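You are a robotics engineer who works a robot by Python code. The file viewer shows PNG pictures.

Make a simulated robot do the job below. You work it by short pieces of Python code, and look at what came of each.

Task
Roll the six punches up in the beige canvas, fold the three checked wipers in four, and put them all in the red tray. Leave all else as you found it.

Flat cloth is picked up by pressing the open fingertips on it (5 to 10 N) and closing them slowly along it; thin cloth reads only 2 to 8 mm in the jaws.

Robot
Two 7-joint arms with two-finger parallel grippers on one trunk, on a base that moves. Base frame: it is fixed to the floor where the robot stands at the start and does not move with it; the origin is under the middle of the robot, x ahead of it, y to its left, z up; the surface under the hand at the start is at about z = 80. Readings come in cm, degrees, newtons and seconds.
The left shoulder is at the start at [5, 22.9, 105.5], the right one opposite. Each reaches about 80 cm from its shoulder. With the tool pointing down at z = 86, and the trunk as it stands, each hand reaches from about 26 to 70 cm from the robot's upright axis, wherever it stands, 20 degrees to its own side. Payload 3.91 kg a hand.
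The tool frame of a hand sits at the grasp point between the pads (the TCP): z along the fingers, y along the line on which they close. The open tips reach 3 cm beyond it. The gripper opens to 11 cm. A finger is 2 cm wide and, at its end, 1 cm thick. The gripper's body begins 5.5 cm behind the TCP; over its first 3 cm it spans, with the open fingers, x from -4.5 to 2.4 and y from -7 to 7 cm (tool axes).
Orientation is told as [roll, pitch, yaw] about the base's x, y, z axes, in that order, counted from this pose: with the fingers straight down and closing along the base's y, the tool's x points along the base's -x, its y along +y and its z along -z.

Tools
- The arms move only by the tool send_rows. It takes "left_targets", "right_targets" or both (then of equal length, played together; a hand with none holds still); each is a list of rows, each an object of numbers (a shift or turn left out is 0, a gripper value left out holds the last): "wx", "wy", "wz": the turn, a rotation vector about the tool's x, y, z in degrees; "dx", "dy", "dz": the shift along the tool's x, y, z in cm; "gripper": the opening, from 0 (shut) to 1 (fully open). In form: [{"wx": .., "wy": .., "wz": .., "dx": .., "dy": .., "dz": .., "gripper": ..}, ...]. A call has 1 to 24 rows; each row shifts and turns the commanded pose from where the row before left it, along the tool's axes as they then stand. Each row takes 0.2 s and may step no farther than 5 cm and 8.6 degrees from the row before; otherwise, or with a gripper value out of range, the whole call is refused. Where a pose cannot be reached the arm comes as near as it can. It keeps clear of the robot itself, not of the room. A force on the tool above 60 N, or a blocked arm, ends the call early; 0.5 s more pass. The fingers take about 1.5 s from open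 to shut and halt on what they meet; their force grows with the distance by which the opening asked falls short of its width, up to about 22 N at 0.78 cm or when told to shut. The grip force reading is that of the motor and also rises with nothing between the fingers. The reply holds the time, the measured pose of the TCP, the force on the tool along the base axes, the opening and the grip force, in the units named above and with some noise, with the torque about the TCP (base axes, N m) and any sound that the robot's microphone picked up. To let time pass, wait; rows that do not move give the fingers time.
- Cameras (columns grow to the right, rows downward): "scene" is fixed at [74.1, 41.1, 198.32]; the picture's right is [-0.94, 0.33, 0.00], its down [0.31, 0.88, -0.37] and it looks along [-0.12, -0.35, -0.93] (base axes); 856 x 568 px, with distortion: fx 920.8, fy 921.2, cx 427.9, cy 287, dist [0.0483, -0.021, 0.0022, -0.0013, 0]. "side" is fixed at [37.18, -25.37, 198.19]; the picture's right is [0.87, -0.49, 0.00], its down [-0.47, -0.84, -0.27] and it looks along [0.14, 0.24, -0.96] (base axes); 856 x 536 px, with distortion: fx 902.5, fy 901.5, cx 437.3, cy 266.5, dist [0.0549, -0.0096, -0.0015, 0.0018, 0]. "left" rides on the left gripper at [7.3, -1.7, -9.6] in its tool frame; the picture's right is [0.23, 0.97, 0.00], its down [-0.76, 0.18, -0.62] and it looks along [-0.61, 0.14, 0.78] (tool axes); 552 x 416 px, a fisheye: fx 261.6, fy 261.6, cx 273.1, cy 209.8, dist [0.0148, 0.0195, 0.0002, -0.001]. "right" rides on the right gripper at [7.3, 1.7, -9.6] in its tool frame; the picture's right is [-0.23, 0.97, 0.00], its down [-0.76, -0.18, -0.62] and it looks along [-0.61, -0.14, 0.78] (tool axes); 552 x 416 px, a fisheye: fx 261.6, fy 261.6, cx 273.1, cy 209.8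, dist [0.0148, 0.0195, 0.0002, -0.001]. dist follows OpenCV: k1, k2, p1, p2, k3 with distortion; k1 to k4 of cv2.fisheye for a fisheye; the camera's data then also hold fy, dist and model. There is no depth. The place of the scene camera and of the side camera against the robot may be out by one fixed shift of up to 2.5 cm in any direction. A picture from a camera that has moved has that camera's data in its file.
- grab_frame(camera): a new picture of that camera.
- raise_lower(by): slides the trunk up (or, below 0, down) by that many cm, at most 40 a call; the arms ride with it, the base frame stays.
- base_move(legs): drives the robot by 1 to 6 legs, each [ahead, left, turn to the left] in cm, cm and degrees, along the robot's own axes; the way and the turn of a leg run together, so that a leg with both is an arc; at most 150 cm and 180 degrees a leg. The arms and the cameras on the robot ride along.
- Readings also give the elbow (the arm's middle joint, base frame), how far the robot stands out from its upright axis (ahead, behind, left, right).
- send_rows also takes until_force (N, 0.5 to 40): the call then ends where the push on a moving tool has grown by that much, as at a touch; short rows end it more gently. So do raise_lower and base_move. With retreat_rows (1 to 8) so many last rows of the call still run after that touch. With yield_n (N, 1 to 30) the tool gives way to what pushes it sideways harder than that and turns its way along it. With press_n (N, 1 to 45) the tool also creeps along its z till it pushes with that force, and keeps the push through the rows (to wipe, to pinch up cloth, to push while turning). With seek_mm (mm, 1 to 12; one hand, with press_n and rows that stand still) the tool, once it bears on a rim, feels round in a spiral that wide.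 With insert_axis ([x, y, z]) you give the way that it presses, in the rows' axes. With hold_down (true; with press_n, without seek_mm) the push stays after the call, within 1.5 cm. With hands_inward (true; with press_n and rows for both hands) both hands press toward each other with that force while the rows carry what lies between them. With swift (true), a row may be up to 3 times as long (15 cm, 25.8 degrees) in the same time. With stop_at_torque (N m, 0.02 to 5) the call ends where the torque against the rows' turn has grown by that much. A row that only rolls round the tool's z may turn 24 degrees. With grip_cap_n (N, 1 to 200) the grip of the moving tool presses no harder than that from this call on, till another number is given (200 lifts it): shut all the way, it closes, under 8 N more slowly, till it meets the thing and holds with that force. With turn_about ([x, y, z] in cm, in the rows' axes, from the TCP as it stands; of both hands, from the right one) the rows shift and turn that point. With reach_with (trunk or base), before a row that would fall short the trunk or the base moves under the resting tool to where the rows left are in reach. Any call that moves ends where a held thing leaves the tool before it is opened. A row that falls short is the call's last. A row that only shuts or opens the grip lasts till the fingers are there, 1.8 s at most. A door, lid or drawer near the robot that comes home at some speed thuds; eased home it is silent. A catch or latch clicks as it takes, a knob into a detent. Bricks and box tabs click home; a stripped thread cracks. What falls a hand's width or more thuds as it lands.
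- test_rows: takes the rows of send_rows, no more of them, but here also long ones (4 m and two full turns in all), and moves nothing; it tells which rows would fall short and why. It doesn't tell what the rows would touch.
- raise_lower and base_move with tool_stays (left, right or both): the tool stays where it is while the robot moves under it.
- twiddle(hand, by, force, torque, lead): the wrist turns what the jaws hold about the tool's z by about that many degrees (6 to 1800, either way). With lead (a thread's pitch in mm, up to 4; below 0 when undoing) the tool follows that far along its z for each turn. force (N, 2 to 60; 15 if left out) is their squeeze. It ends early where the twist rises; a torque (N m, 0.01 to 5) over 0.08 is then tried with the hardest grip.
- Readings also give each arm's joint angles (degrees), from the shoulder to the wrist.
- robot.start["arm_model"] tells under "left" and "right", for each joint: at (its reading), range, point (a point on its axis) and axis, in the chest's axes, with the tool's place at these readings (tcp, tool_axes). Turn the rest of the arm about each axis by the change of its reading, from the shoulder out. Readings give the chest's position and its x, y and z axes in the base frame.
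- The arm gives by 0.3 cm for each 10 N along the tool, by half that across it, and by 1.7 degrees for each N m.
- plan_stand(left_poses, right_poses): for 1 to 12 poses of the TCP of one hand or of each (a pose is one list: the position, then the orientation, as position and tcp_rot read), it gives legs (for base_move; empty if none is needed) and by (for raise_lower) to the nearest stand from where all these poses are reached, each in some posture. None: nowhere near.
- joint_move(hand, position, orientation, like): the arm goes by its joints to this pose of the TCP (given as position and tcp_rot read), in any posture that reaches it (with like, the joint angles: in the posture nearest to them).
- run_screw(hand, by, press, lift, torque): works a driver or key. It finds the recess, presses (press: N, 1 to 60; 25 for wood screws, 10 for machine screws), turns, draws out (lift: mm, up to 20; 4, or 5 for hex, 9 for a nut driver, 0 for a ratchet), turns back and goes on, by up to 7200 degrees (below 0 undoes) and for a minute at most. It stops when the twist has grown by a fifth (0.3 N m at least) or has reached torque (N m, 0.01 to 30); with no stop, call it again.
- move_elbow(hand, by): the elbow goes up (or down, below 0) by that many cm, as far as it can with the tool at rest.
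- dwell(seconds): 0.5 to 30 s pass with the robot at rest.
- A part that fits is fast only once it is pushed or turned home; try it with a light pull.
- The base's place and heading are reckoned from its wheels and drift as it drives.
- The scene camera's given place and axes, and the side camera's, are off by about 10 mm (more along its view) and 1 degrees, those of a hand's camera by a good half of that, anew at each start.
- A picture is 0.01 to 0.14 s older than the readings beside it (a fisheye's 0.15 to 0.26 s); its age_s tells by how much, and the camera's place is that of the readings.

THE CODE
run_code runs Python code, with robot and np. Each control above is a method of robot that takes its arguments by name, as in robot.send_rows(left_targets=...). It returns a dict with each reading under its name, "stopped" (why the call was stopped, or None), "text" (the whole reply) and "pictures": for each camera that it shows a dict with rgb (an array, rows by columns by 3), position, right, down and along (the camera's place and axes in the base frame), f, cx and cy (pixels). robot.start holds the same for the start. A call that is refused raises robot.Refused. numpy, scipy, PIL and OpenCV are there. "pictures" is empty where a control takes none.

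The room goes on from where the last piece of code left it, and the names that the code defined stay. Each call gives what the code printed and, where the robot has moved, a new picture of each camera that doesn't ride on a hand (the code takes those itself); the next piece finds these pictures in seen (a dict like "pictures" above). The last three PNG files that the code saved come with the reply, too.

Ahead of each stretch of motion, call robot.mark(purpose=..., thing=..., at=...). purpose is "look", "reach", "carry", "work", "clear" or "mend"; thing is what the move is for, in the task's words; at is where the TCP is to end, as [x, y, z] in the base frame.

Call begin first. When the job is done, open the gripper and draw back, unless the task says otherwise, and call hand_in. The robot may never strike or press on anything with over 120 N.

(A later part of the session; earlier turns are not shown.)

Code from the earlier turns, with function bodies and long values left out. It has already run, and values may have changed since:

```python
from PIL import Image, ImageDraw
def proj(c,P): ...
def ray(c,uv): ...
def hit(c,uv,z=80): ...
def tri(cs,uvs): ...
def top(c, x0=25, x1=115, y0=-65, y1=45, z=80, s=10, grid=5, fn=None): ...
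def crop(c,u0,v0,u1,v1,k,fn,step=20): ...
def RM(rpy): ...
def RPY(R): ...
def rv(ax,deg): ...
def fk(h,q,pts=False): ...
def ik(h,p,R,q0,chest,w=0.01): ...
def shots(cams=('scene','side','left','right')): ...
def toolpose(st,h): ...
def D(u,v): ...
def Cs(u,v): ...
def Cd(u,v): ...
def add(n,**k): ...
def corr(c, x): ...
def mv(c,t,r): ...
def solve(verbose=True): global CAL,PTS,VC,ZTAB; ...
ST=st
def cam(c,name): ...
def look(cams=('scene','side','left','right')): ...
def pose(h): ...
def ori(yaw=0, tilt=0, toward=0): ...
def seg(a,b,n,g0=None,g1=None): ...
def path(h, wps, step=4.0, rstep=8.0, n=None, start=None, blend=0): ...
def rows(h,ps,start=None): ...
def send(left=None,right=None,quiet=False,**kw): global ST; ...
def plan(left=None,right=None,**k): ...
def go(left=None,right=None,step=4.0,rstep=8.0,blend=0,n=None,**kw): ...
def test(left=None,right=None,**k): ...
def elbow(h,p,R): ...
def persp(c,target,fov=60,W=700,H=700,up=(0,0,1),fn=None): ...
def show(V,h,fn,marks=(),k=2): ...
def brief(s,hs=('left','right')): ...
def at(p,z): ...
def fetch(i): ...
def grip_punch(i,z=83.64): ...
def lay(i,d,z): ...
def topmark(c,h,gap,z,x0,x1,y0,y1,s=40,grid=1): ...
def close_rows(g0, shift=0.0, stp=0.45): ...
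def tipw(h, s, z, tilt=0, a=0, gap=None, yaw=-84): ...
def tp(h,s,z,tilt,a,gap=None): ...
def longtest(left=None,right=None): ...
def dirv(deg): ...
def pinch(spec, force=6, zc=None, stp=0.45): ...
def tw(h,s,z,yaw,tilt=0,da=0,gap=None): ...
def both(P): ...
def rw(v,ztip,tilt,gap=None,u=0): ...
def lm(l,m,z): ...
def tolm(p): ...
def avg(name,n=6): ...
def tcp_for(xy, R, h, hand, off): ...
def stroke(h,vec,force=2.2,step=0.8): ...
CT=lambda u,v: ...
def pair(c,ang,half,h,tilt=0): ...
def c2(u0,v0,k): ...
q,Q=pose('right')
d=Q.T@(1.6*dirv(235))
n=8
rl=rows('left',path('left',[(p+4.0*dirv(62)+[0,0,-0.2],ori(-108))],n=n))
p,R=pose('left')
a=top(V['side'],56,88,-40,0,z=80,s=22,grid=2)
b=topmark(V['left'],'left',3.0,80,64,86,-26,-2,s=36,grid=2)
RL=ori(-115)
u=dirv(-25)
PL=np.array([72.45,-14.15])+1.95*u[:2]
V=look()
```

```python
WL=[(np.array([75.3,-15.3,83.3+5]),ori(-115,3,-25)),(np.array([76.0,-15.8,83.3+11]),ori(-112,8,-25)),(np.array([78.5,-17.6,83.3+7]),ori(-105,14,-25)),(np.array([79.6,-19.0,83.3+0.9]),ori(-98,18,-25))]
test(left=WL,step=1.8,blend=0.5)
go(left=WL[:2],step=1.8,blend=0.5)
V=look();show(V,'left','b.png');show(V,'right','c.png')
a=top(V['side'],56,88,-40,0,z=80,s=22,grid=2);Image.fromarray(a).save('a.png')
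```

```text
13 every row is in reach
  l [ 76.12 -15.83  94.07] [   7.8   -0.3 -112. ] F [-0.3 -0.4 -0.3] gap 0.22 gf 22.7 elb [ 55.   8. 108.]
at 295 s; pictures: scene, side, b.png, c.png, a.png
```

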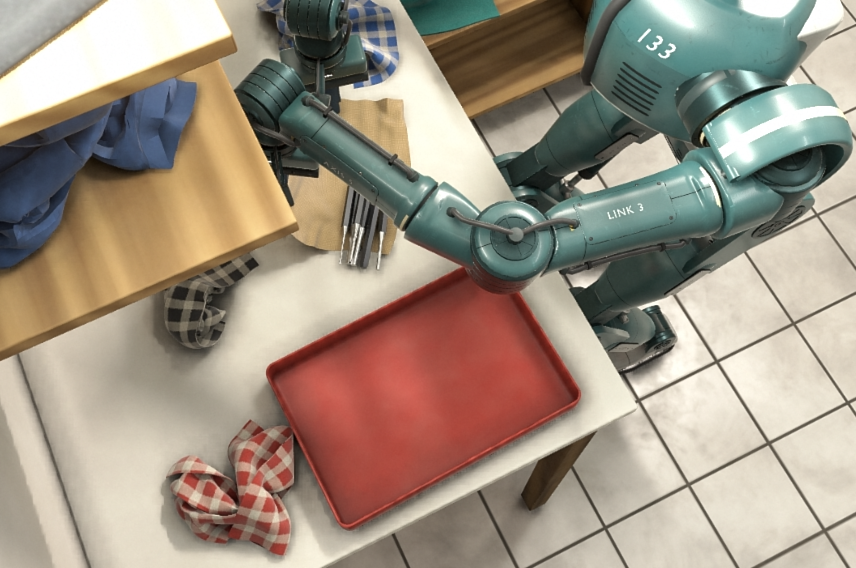

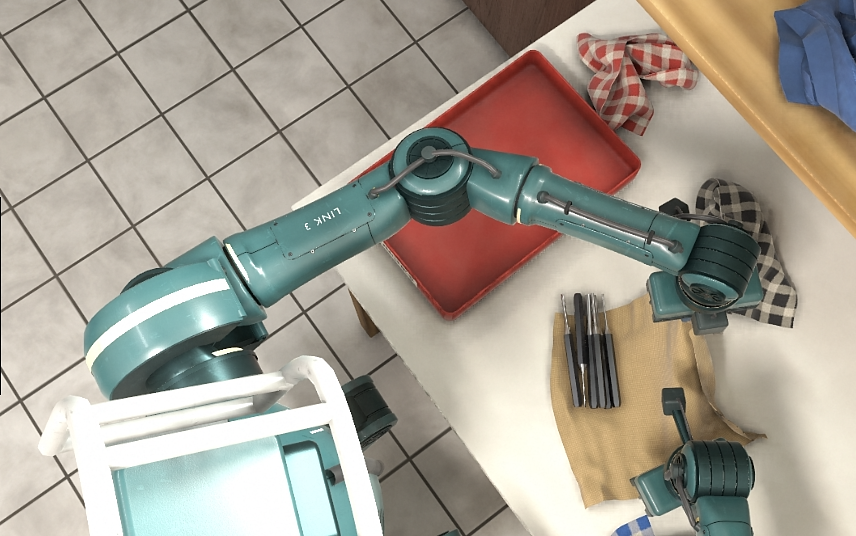

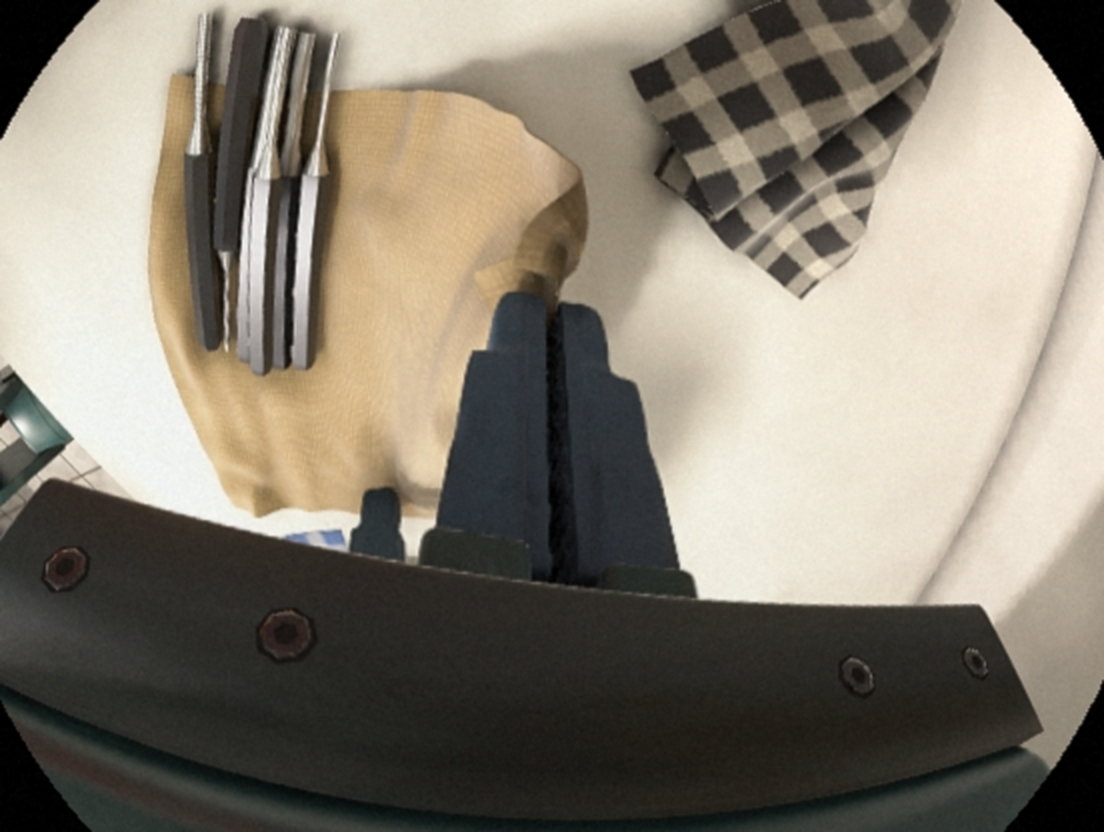

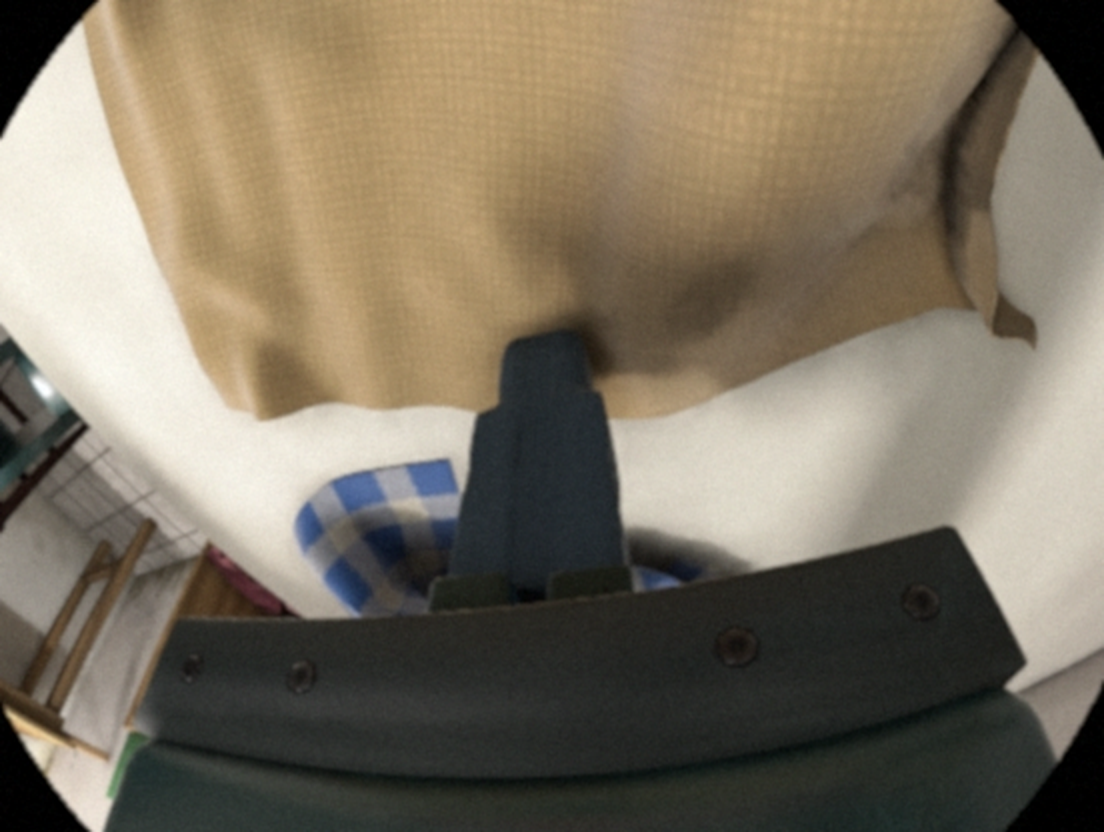

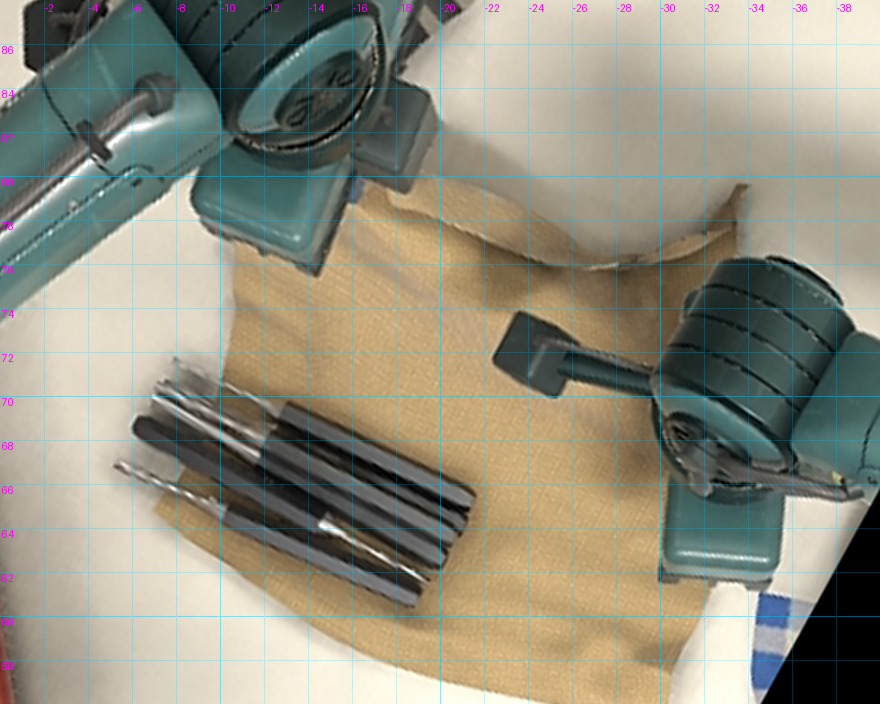

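```python
go(left=[(np.array([78.6,-17.6,83.3+7]),ori(-105,14,-25)),(np.array([79.9,-19.2,83.3+0.9]),ori(-98,18,-25))],step=1.8,blend=0.5)
send(left=[{'gripper':2.2/11},{}],quiet=True)
p,R=pose('left');q,Q=pose('right')
robot.mark(purpose='clear',thing='canvas',at=[64,-4,90])
go(left=[(p+[-0.8,0.3,3.5],R,2.2),(np.array([70,-7,90]),ori(-100,8,-40),0.0),(np.array([63.0,-3.5,89]),ori(-90,20,-55),0.0)],right=[(q+[0,0,3],Q,0.0),(np.array([64.5,-30,88]),ori(-110),7.2)],step=2.5,blend=0.6)
V=look();show(V,'left','b.png');show(V,'right','c.png')
a=top(V['side'],50,90,-40,0,z=80.2,s=24,grid=2);Image.fromarray(a).save('a.png')
```

```text
l [ 79.84 -19.24  84.16] [ 17.6  -5.2 -99. ] F [0.  0.  0.1] gap 0.22 gf 21.8 elb [ 55.   6. 102.]
  l [63.   -3.53 88.91] [ 12.  -16.2 -91.6] F [-0.4 -0.1  0.1] gap 0.0 gf 17.1 elb [ 47.  29. 103.]
  r [ 64.54 -30.01  87.89] [  -0.3   -0.1 -109.9] F [ 0.1  0.4 -0.1] gap 7.25 gf 0.0 elb [ 49. -55. 112.]
at 300 s; pictures: scene, side, b.png, c.png, a.png
```

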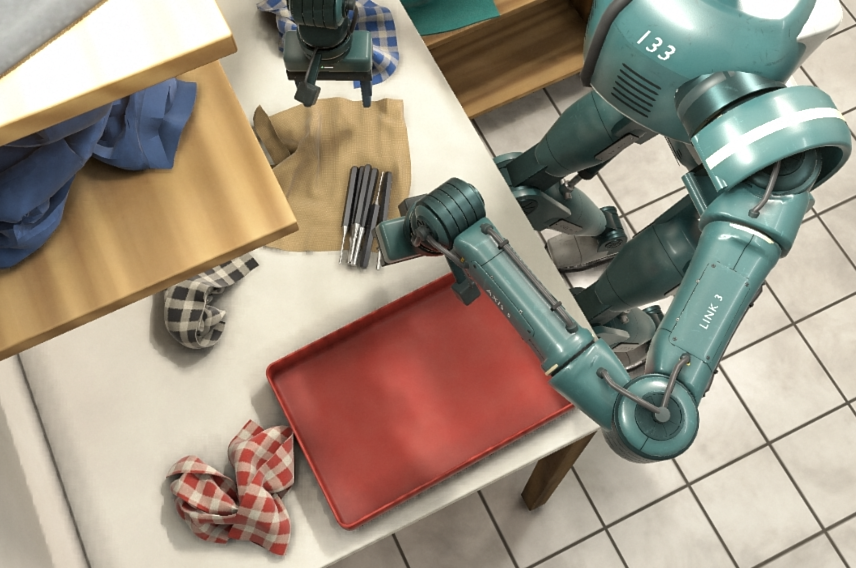

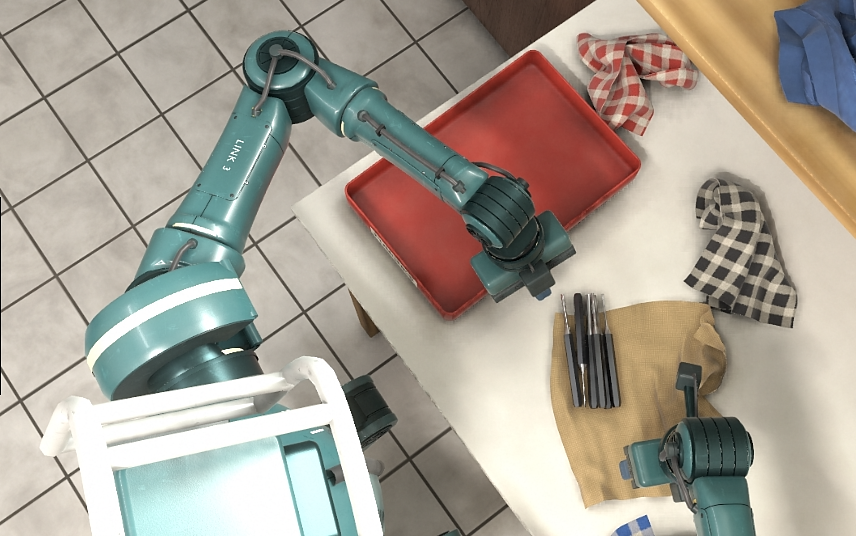

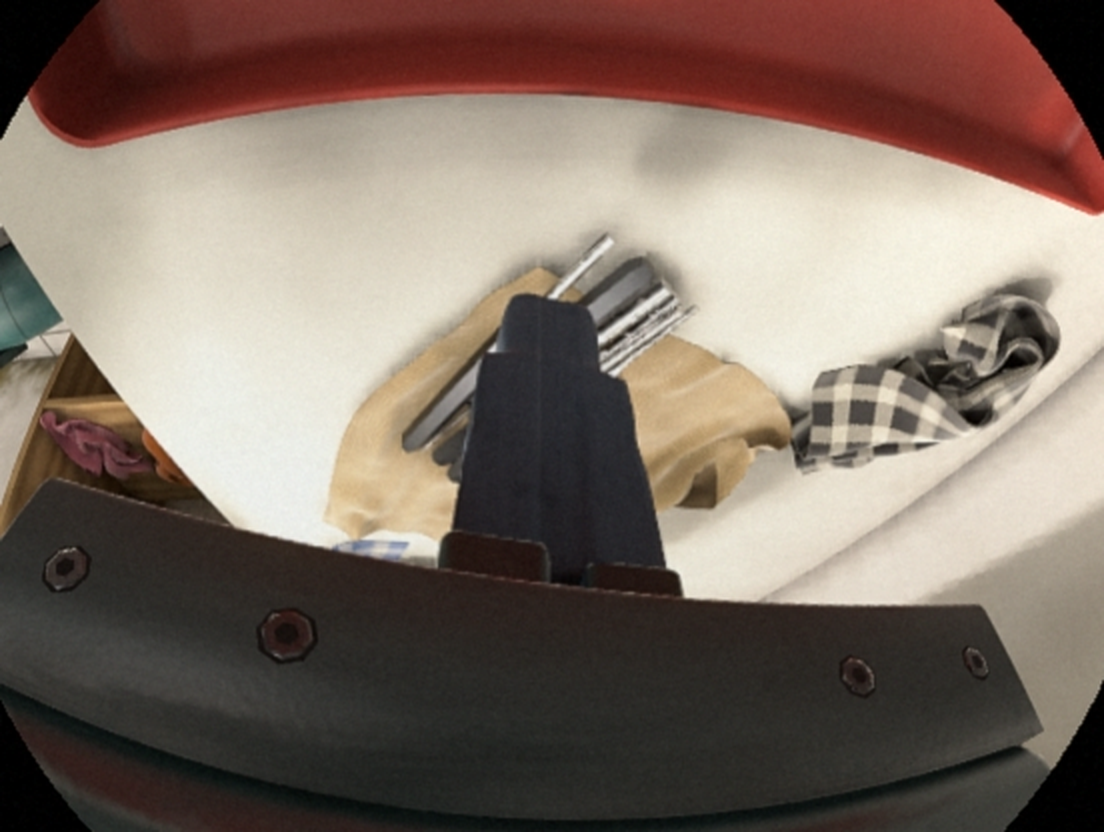

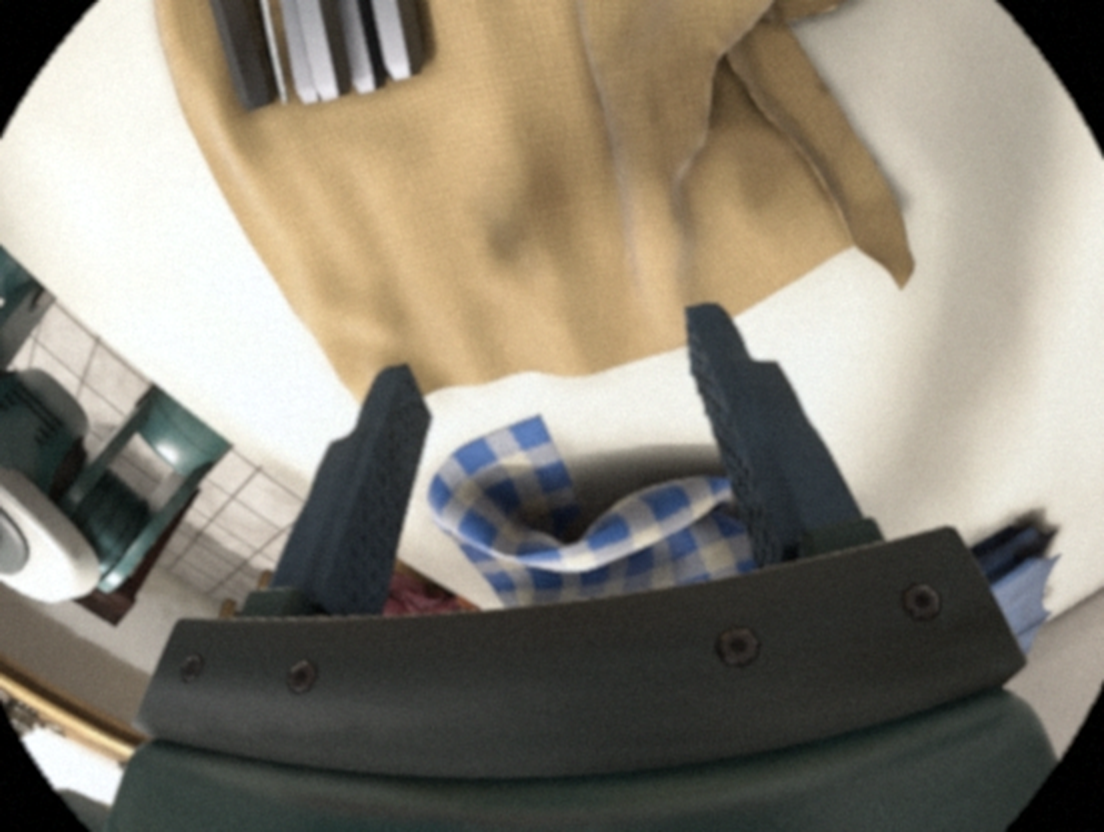

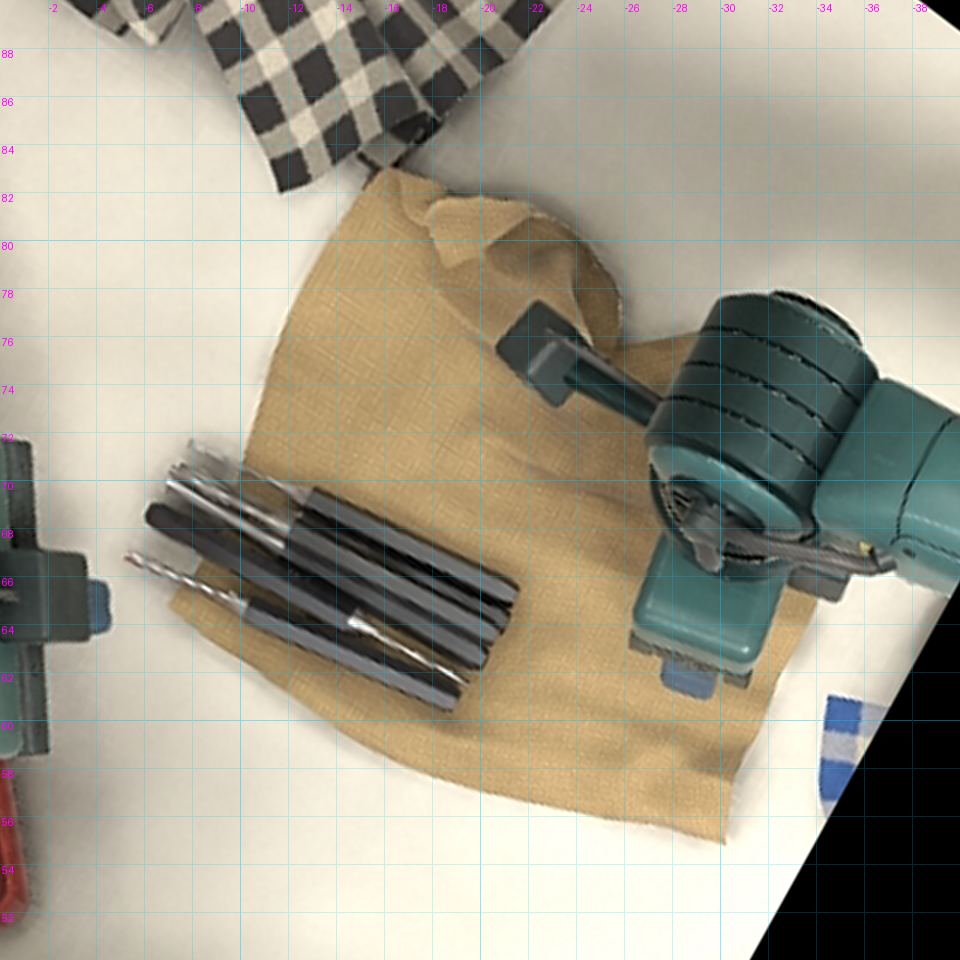

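```python
th=dirv(65.5);sh=dirv(-24.5)
RLa=ori(-117,27,243);RRa=ori(-114.5,20,65.5)
NL=np.array([64.95,-6.95,0]);A_=NL-1.2*th-0.55*sh   # middle of the lowest edge of the closed tips
G_=np.array([66.25,-13.35,0])
WL=[(tcp_for(A_,RLa,1.6,'left',[1,0,3]),RLa,0.0)]
WR=[(tcp_for(G_-4*th,RRa,4.5,'right',[0,0,3]),RRa,7.5),(tcp_for(G_,RRa,3.0,'right',[0,0,3]),RRa,7.5)]
print(WL[0][0],WR[1][0])
longtest(left=[WL[0],(tcp_for(A_,RLa,0,'left',[1,0,3]),RLa)],right=[WR[1],(tcp_for(G_,RRa,0.5,'right',[0,0,3]),RRa)])
test(left=WL,right=WR,step=2,blend=0.5)
```

```text
[64.17 -7.39 85.03] [ 65.82 -14.28  85.72]
every row is in reach
9 every row is in reach
at 300 s; pictures: scene, side
```

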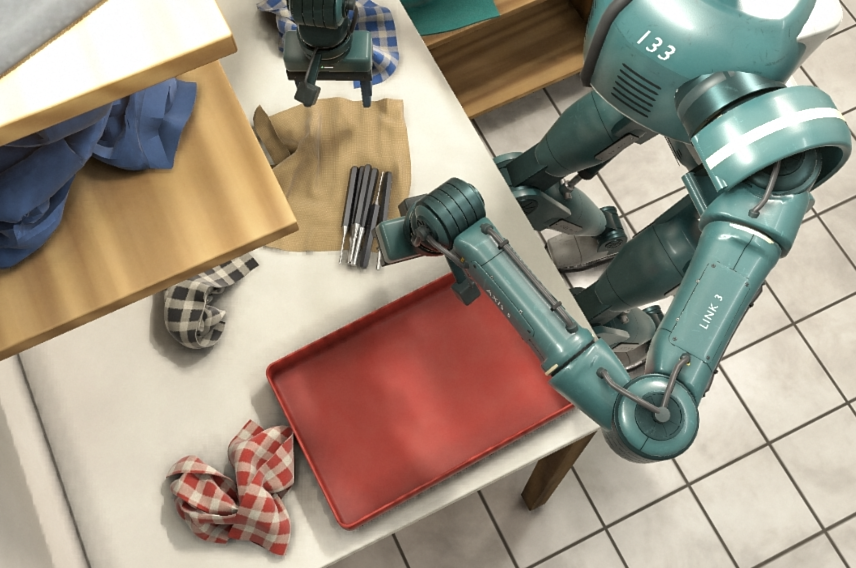

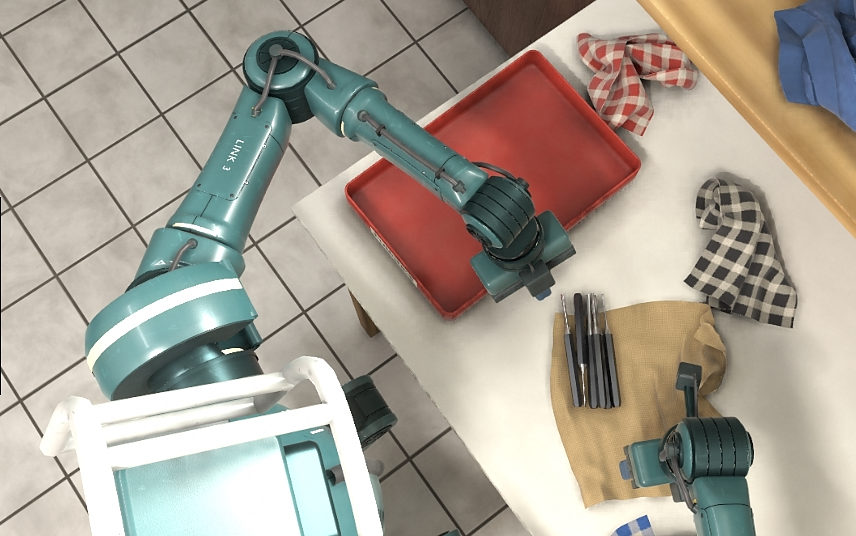

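```python
robot.mark(purpose='mend',thing='punches, slid back to the middle of the canvas',at=[65.8,-14.3,83.2])
go(left=WL,right=WR,step=2,blend=0.5)
V=look();show(V,'left','b.png');show(V,'right','c.png')
def foot(c,h,gap,z,x0,x1,y0,y1,s=40,grid=1):
    return topmark(c,h,gap,z,x0,x1,y0,y1,s=s,grid=grid)
a=foot(V['left'],'left',0,79.75,58,72,-16,-2,s=50);b=foot(V['right'],'right',7.5,80.2,58,74,-22,-6,s=44)
Image.fromarray(np.hstack([a,b[:700]])).save('a.png')
```

```text
l [64.18 -7.5  85.07] [  -0.1  -27.4 -117.2] F [0.3 0.2 0.1] gap 0.0 gf 16.9 elb [ 50.  24. 100.]
  r [ 65.85 -14.26  85.7 ] [   0.1   19.9 -114.6] F [ 0.2  0.5 -0.6] gap 7.55 gf 0.1 elb [ 53. -48. 109.]
at 302 s; pictures: scene, side, b.png, c.png, a.png
```

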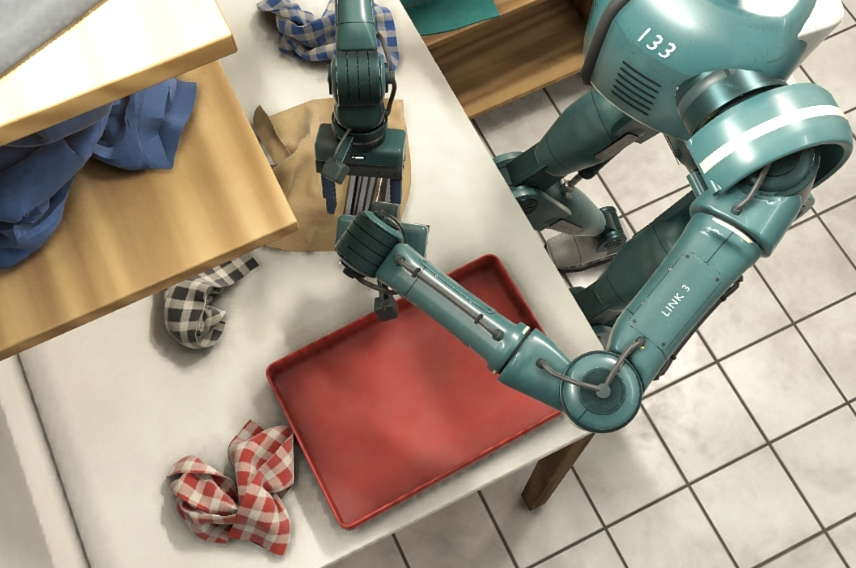

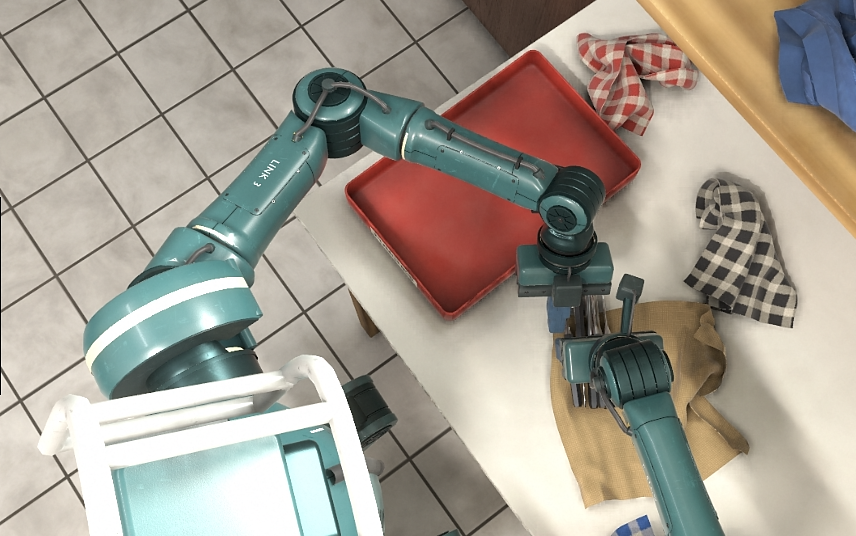

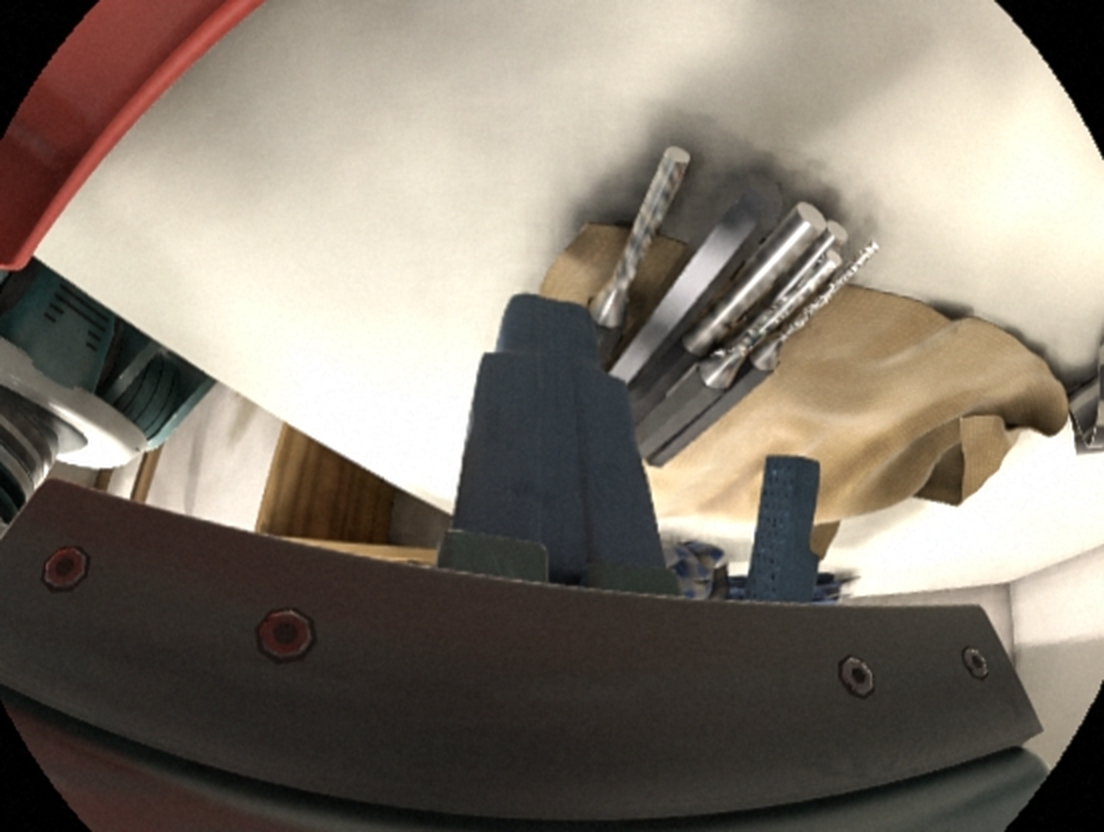

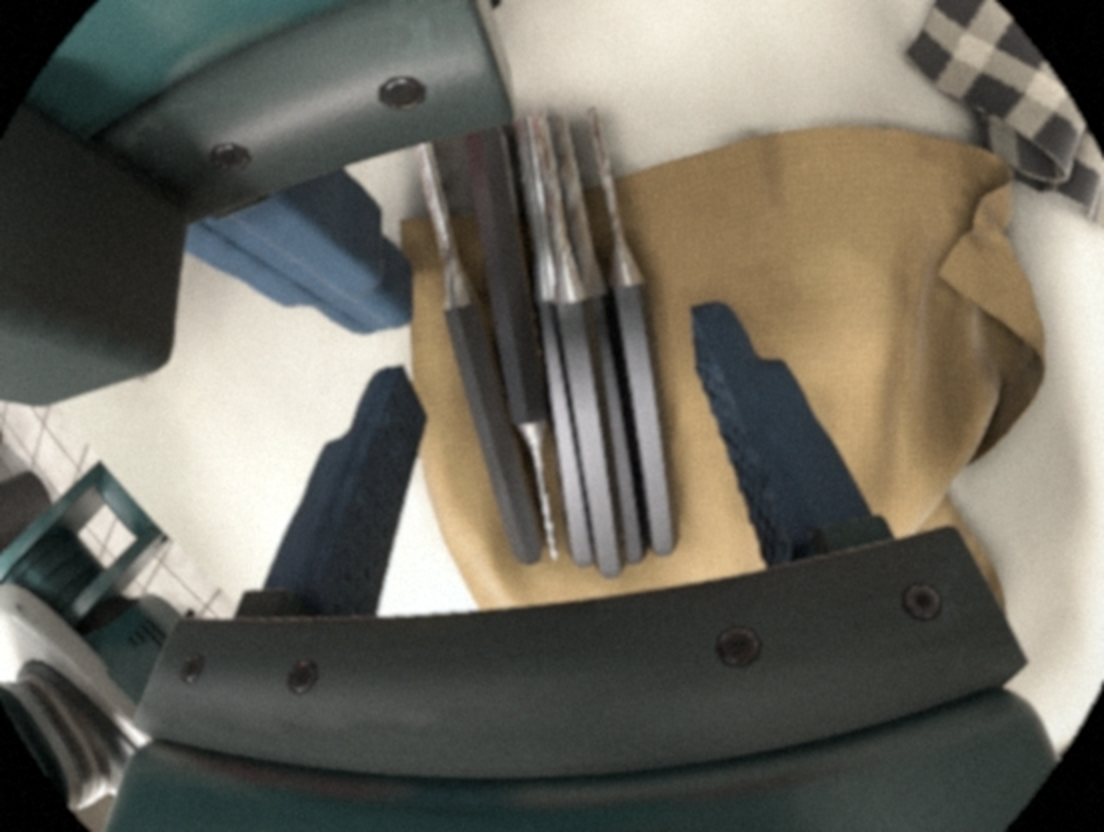

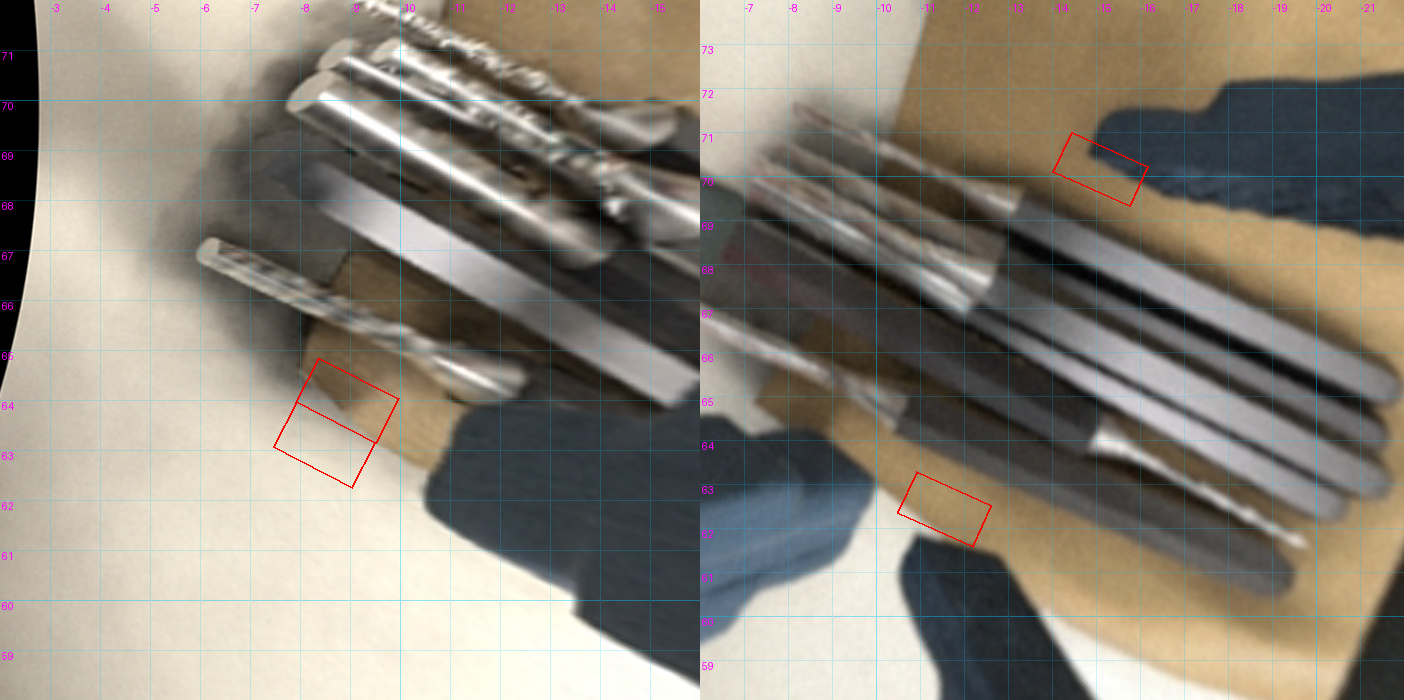

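```python
A_=A_-0.3*th;G_=G_-0.6*th
go(left=[(tcp_for(A_,RLa,0.15,'left',[1,0,3]),RLa,0.0)],right=[(tcp_for(G_,RRa,0.6,'right',[0,0,3]),RRa,7.5)],step=0.6,until_force=4)
if not ST['stopped']:
    go(left=[(tcp_for(A_,RLa,-0.5,'left',[1,0,3]),RLa,0.0)],step=0.15,until_force=5)
    send(right=[{'gripper':0.0}],grip_cap_n=6)
V=look();show(V,'left','b.png');show(V,'right','c.png')
```

```text
l [64.08 -7.55 83.53] [   0.   -26.8 -116.9] F [-0.3  0.2 -0.1] gap 0.0 gf 17.4 elb [50. 24. 99.]
  r [ 65.57 -14.85  83.29] [   0.1   19.9 -114.6] F [ 0.3  0.3 -0.5] gap 7.55 gf 0.1 elb [ 53. -48. 108.]
  l [64.02 -7.65 83.38] [   0.3  -26.8 -117. ] F [0.2 0.3 0.6] gap 0.0 gf 16.8 elb [50. 24. 99.]
  ! stopped in row 5 (left hand): the force on the tool changed by as much as was asked; the commanded pose now lies on the row's line, as far along as the tool got ["stopped in row 5 (left hand): the force on the tool changed by as much as was asked; the commanded pose now lies on the row's line, as far along as the tool got"]
  r [ 65.59 -14.86  83.29] [   0.1   19.9 -114.6] F [ 0.7  0.5 -0.6] gap 5.74 gf 4.4 elb [ 53. -48. 108.]
at 313 s; pictures: scene, side, b.png, c.png
```

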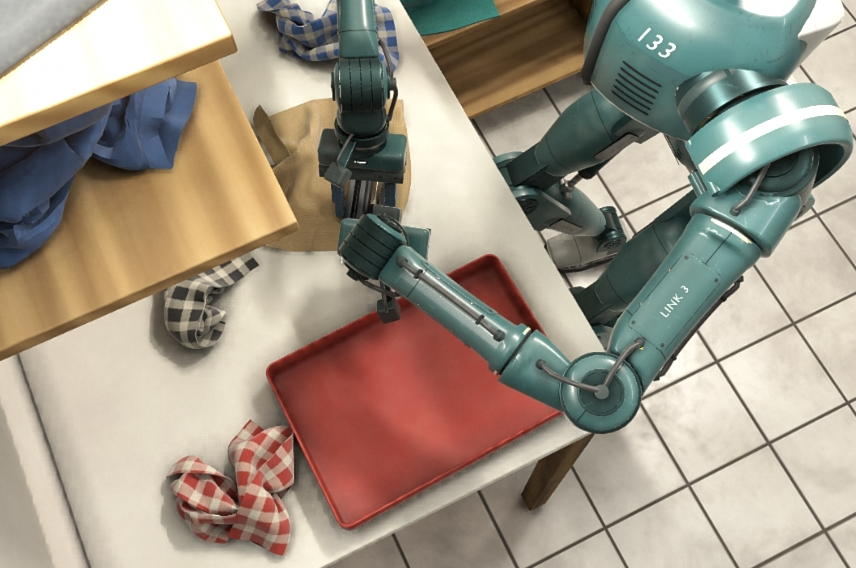

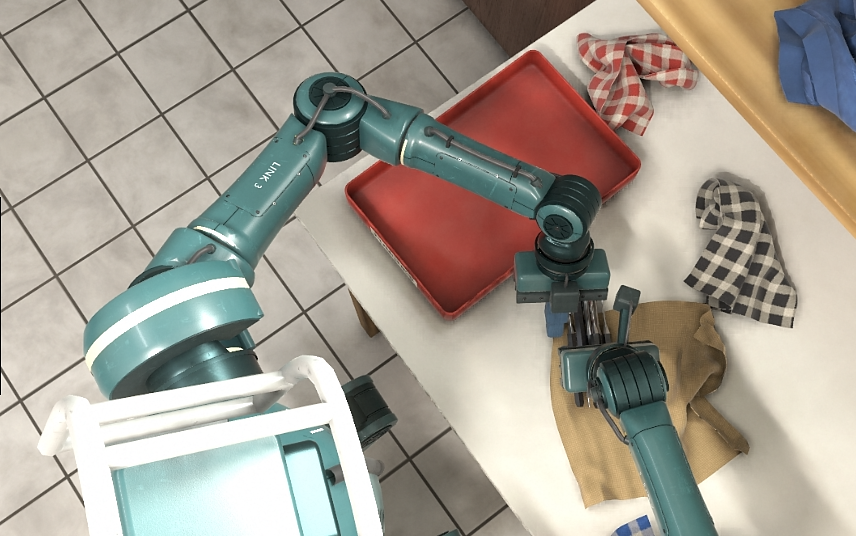

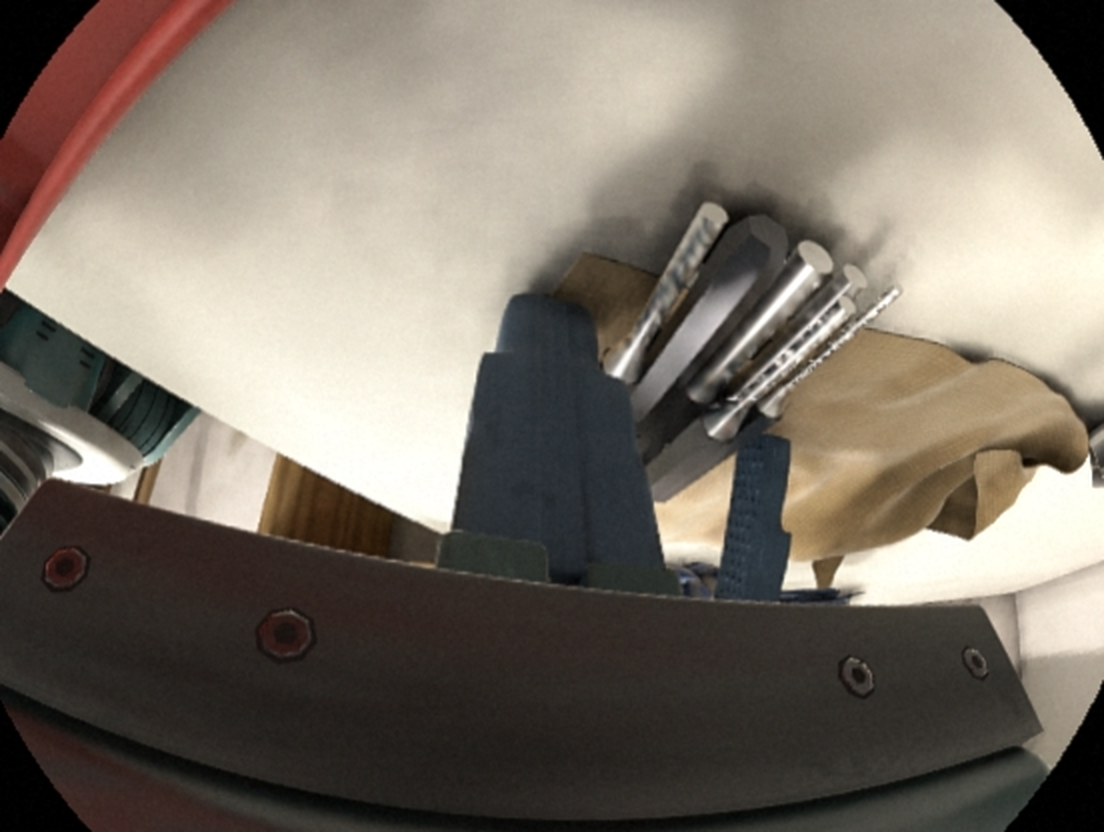

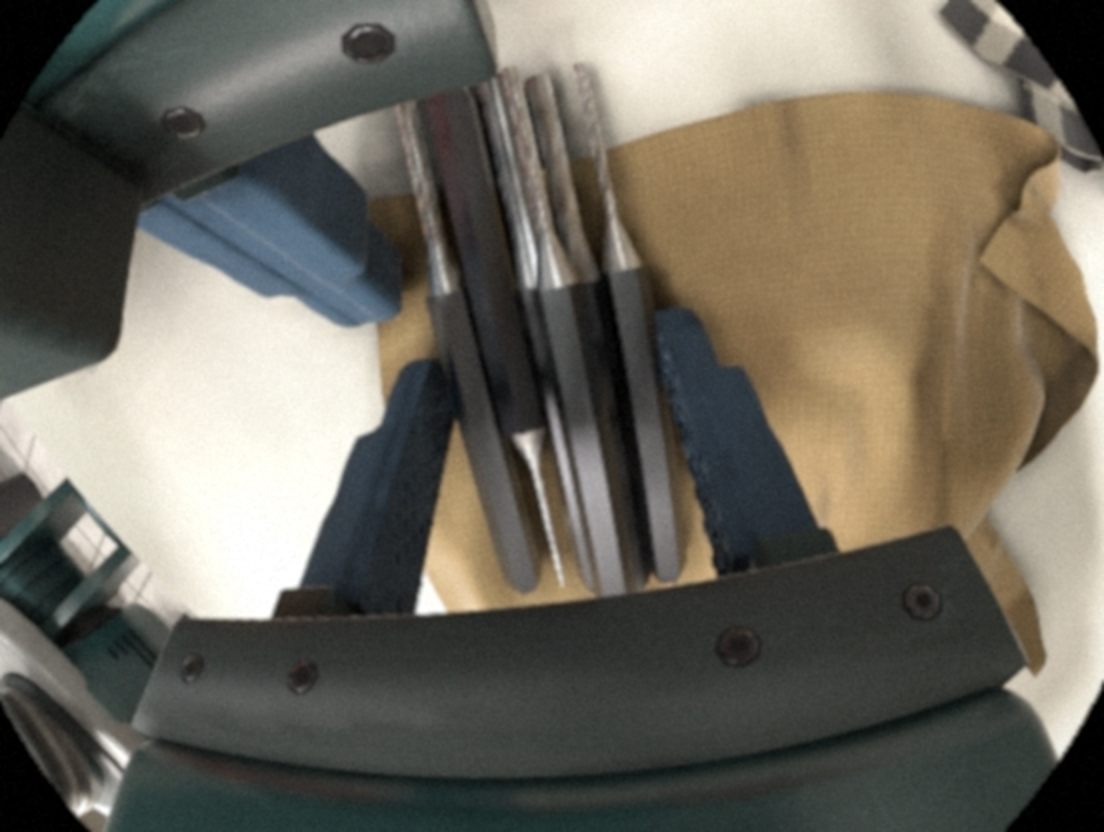

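```python
p,R=pose('left')
go(left=[(p+[0,0,-0.2],R)],n=2)
q,Q=pose('right');Q0=q.copy()
go(right=[(q-2.6*th+1.3*sh,Q)],step=0.45)
V=look();show(V,'left','b.png');show(V,'right','c.png')
```

```text
l [64.03 -7.65 83.36] [   0.3  -26.8 -117. ] F [-0.3  0.9  4.5] gap 0.0 gf 17.1 elb [50. 24. 99.]
  r [ 65.7 -17.8  83.3] [   0.1   20.  -114.6] F [-0.4  1.4 -0.9] gap 5.74 gf 4.5 elb [ 52. -51. 108.]
at 320 s; pictures: scene, side, b.png, c.png
```

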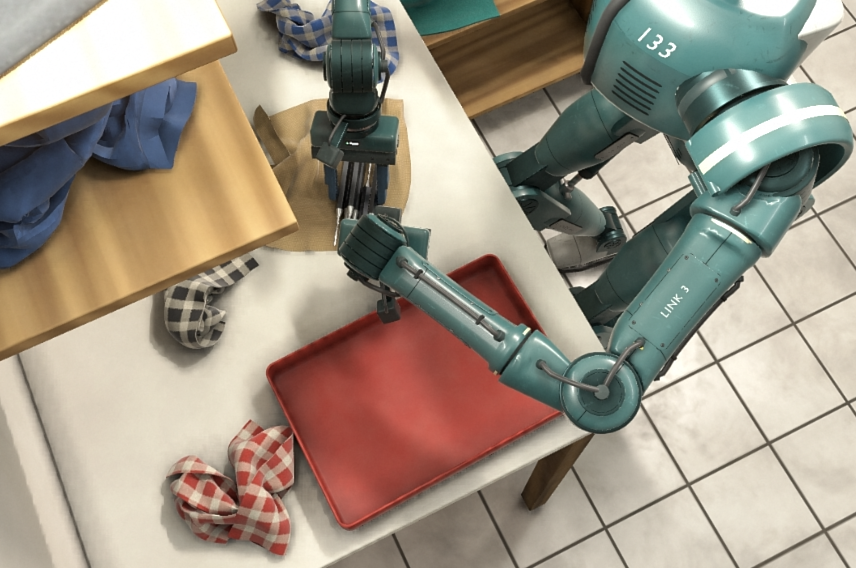

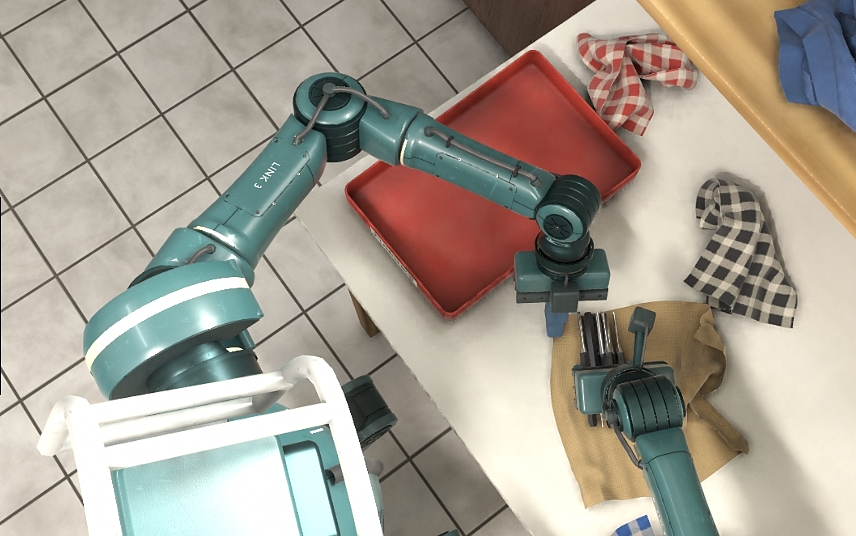

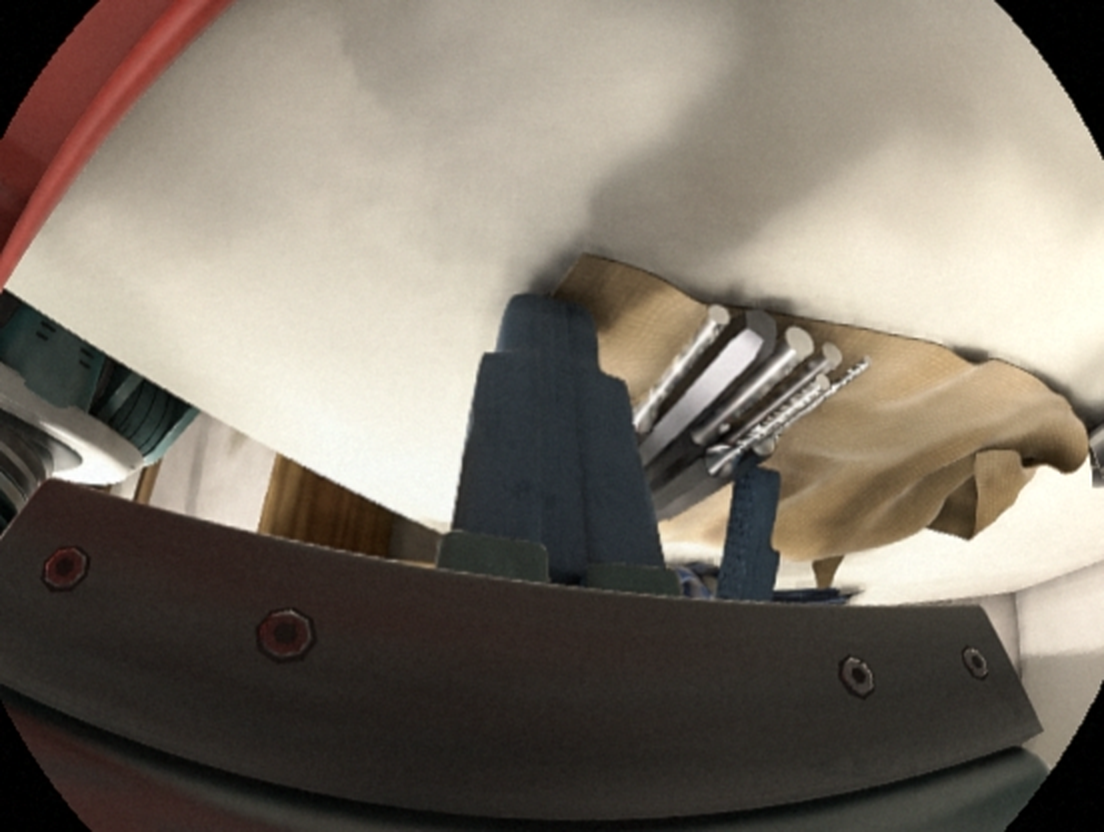

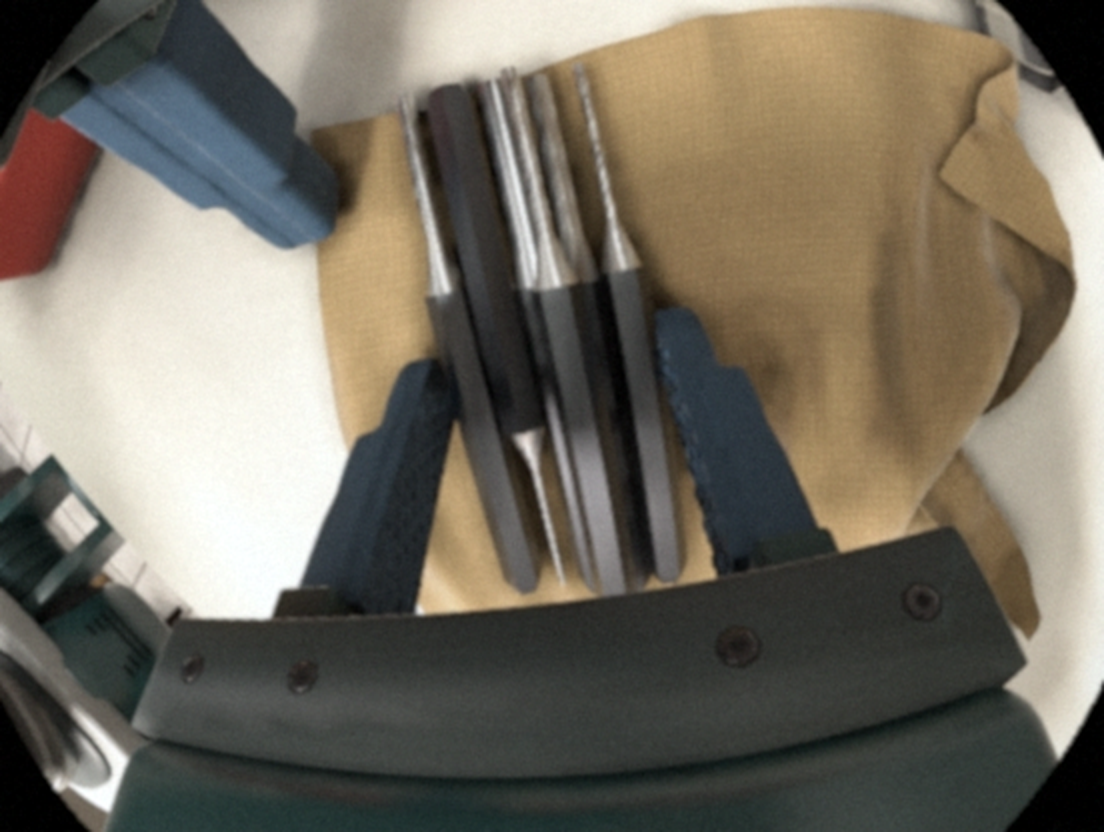

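```python
q,Q=pose('right')
go(right=[(q-5.0*th+3.5*sh,Q)],step=0.55)
V=look();show(V,'left','b.png');show(V,'right','c.png')
a=top(V['right'],52,84,-38,-4,z=80.0,s=26,grid=2);Image.fromarray(a).save('a.png')
```

```text
r [ 66.74 -23.76  83.29] [   0.1   20.  -114.6] F [ 0.1  1.7 -1.1] gap 5.74 gf 3.7 elb [ 50. -55. 108.]
at 327 s; pictures: scene, side, b.png, c.png, a.png
```

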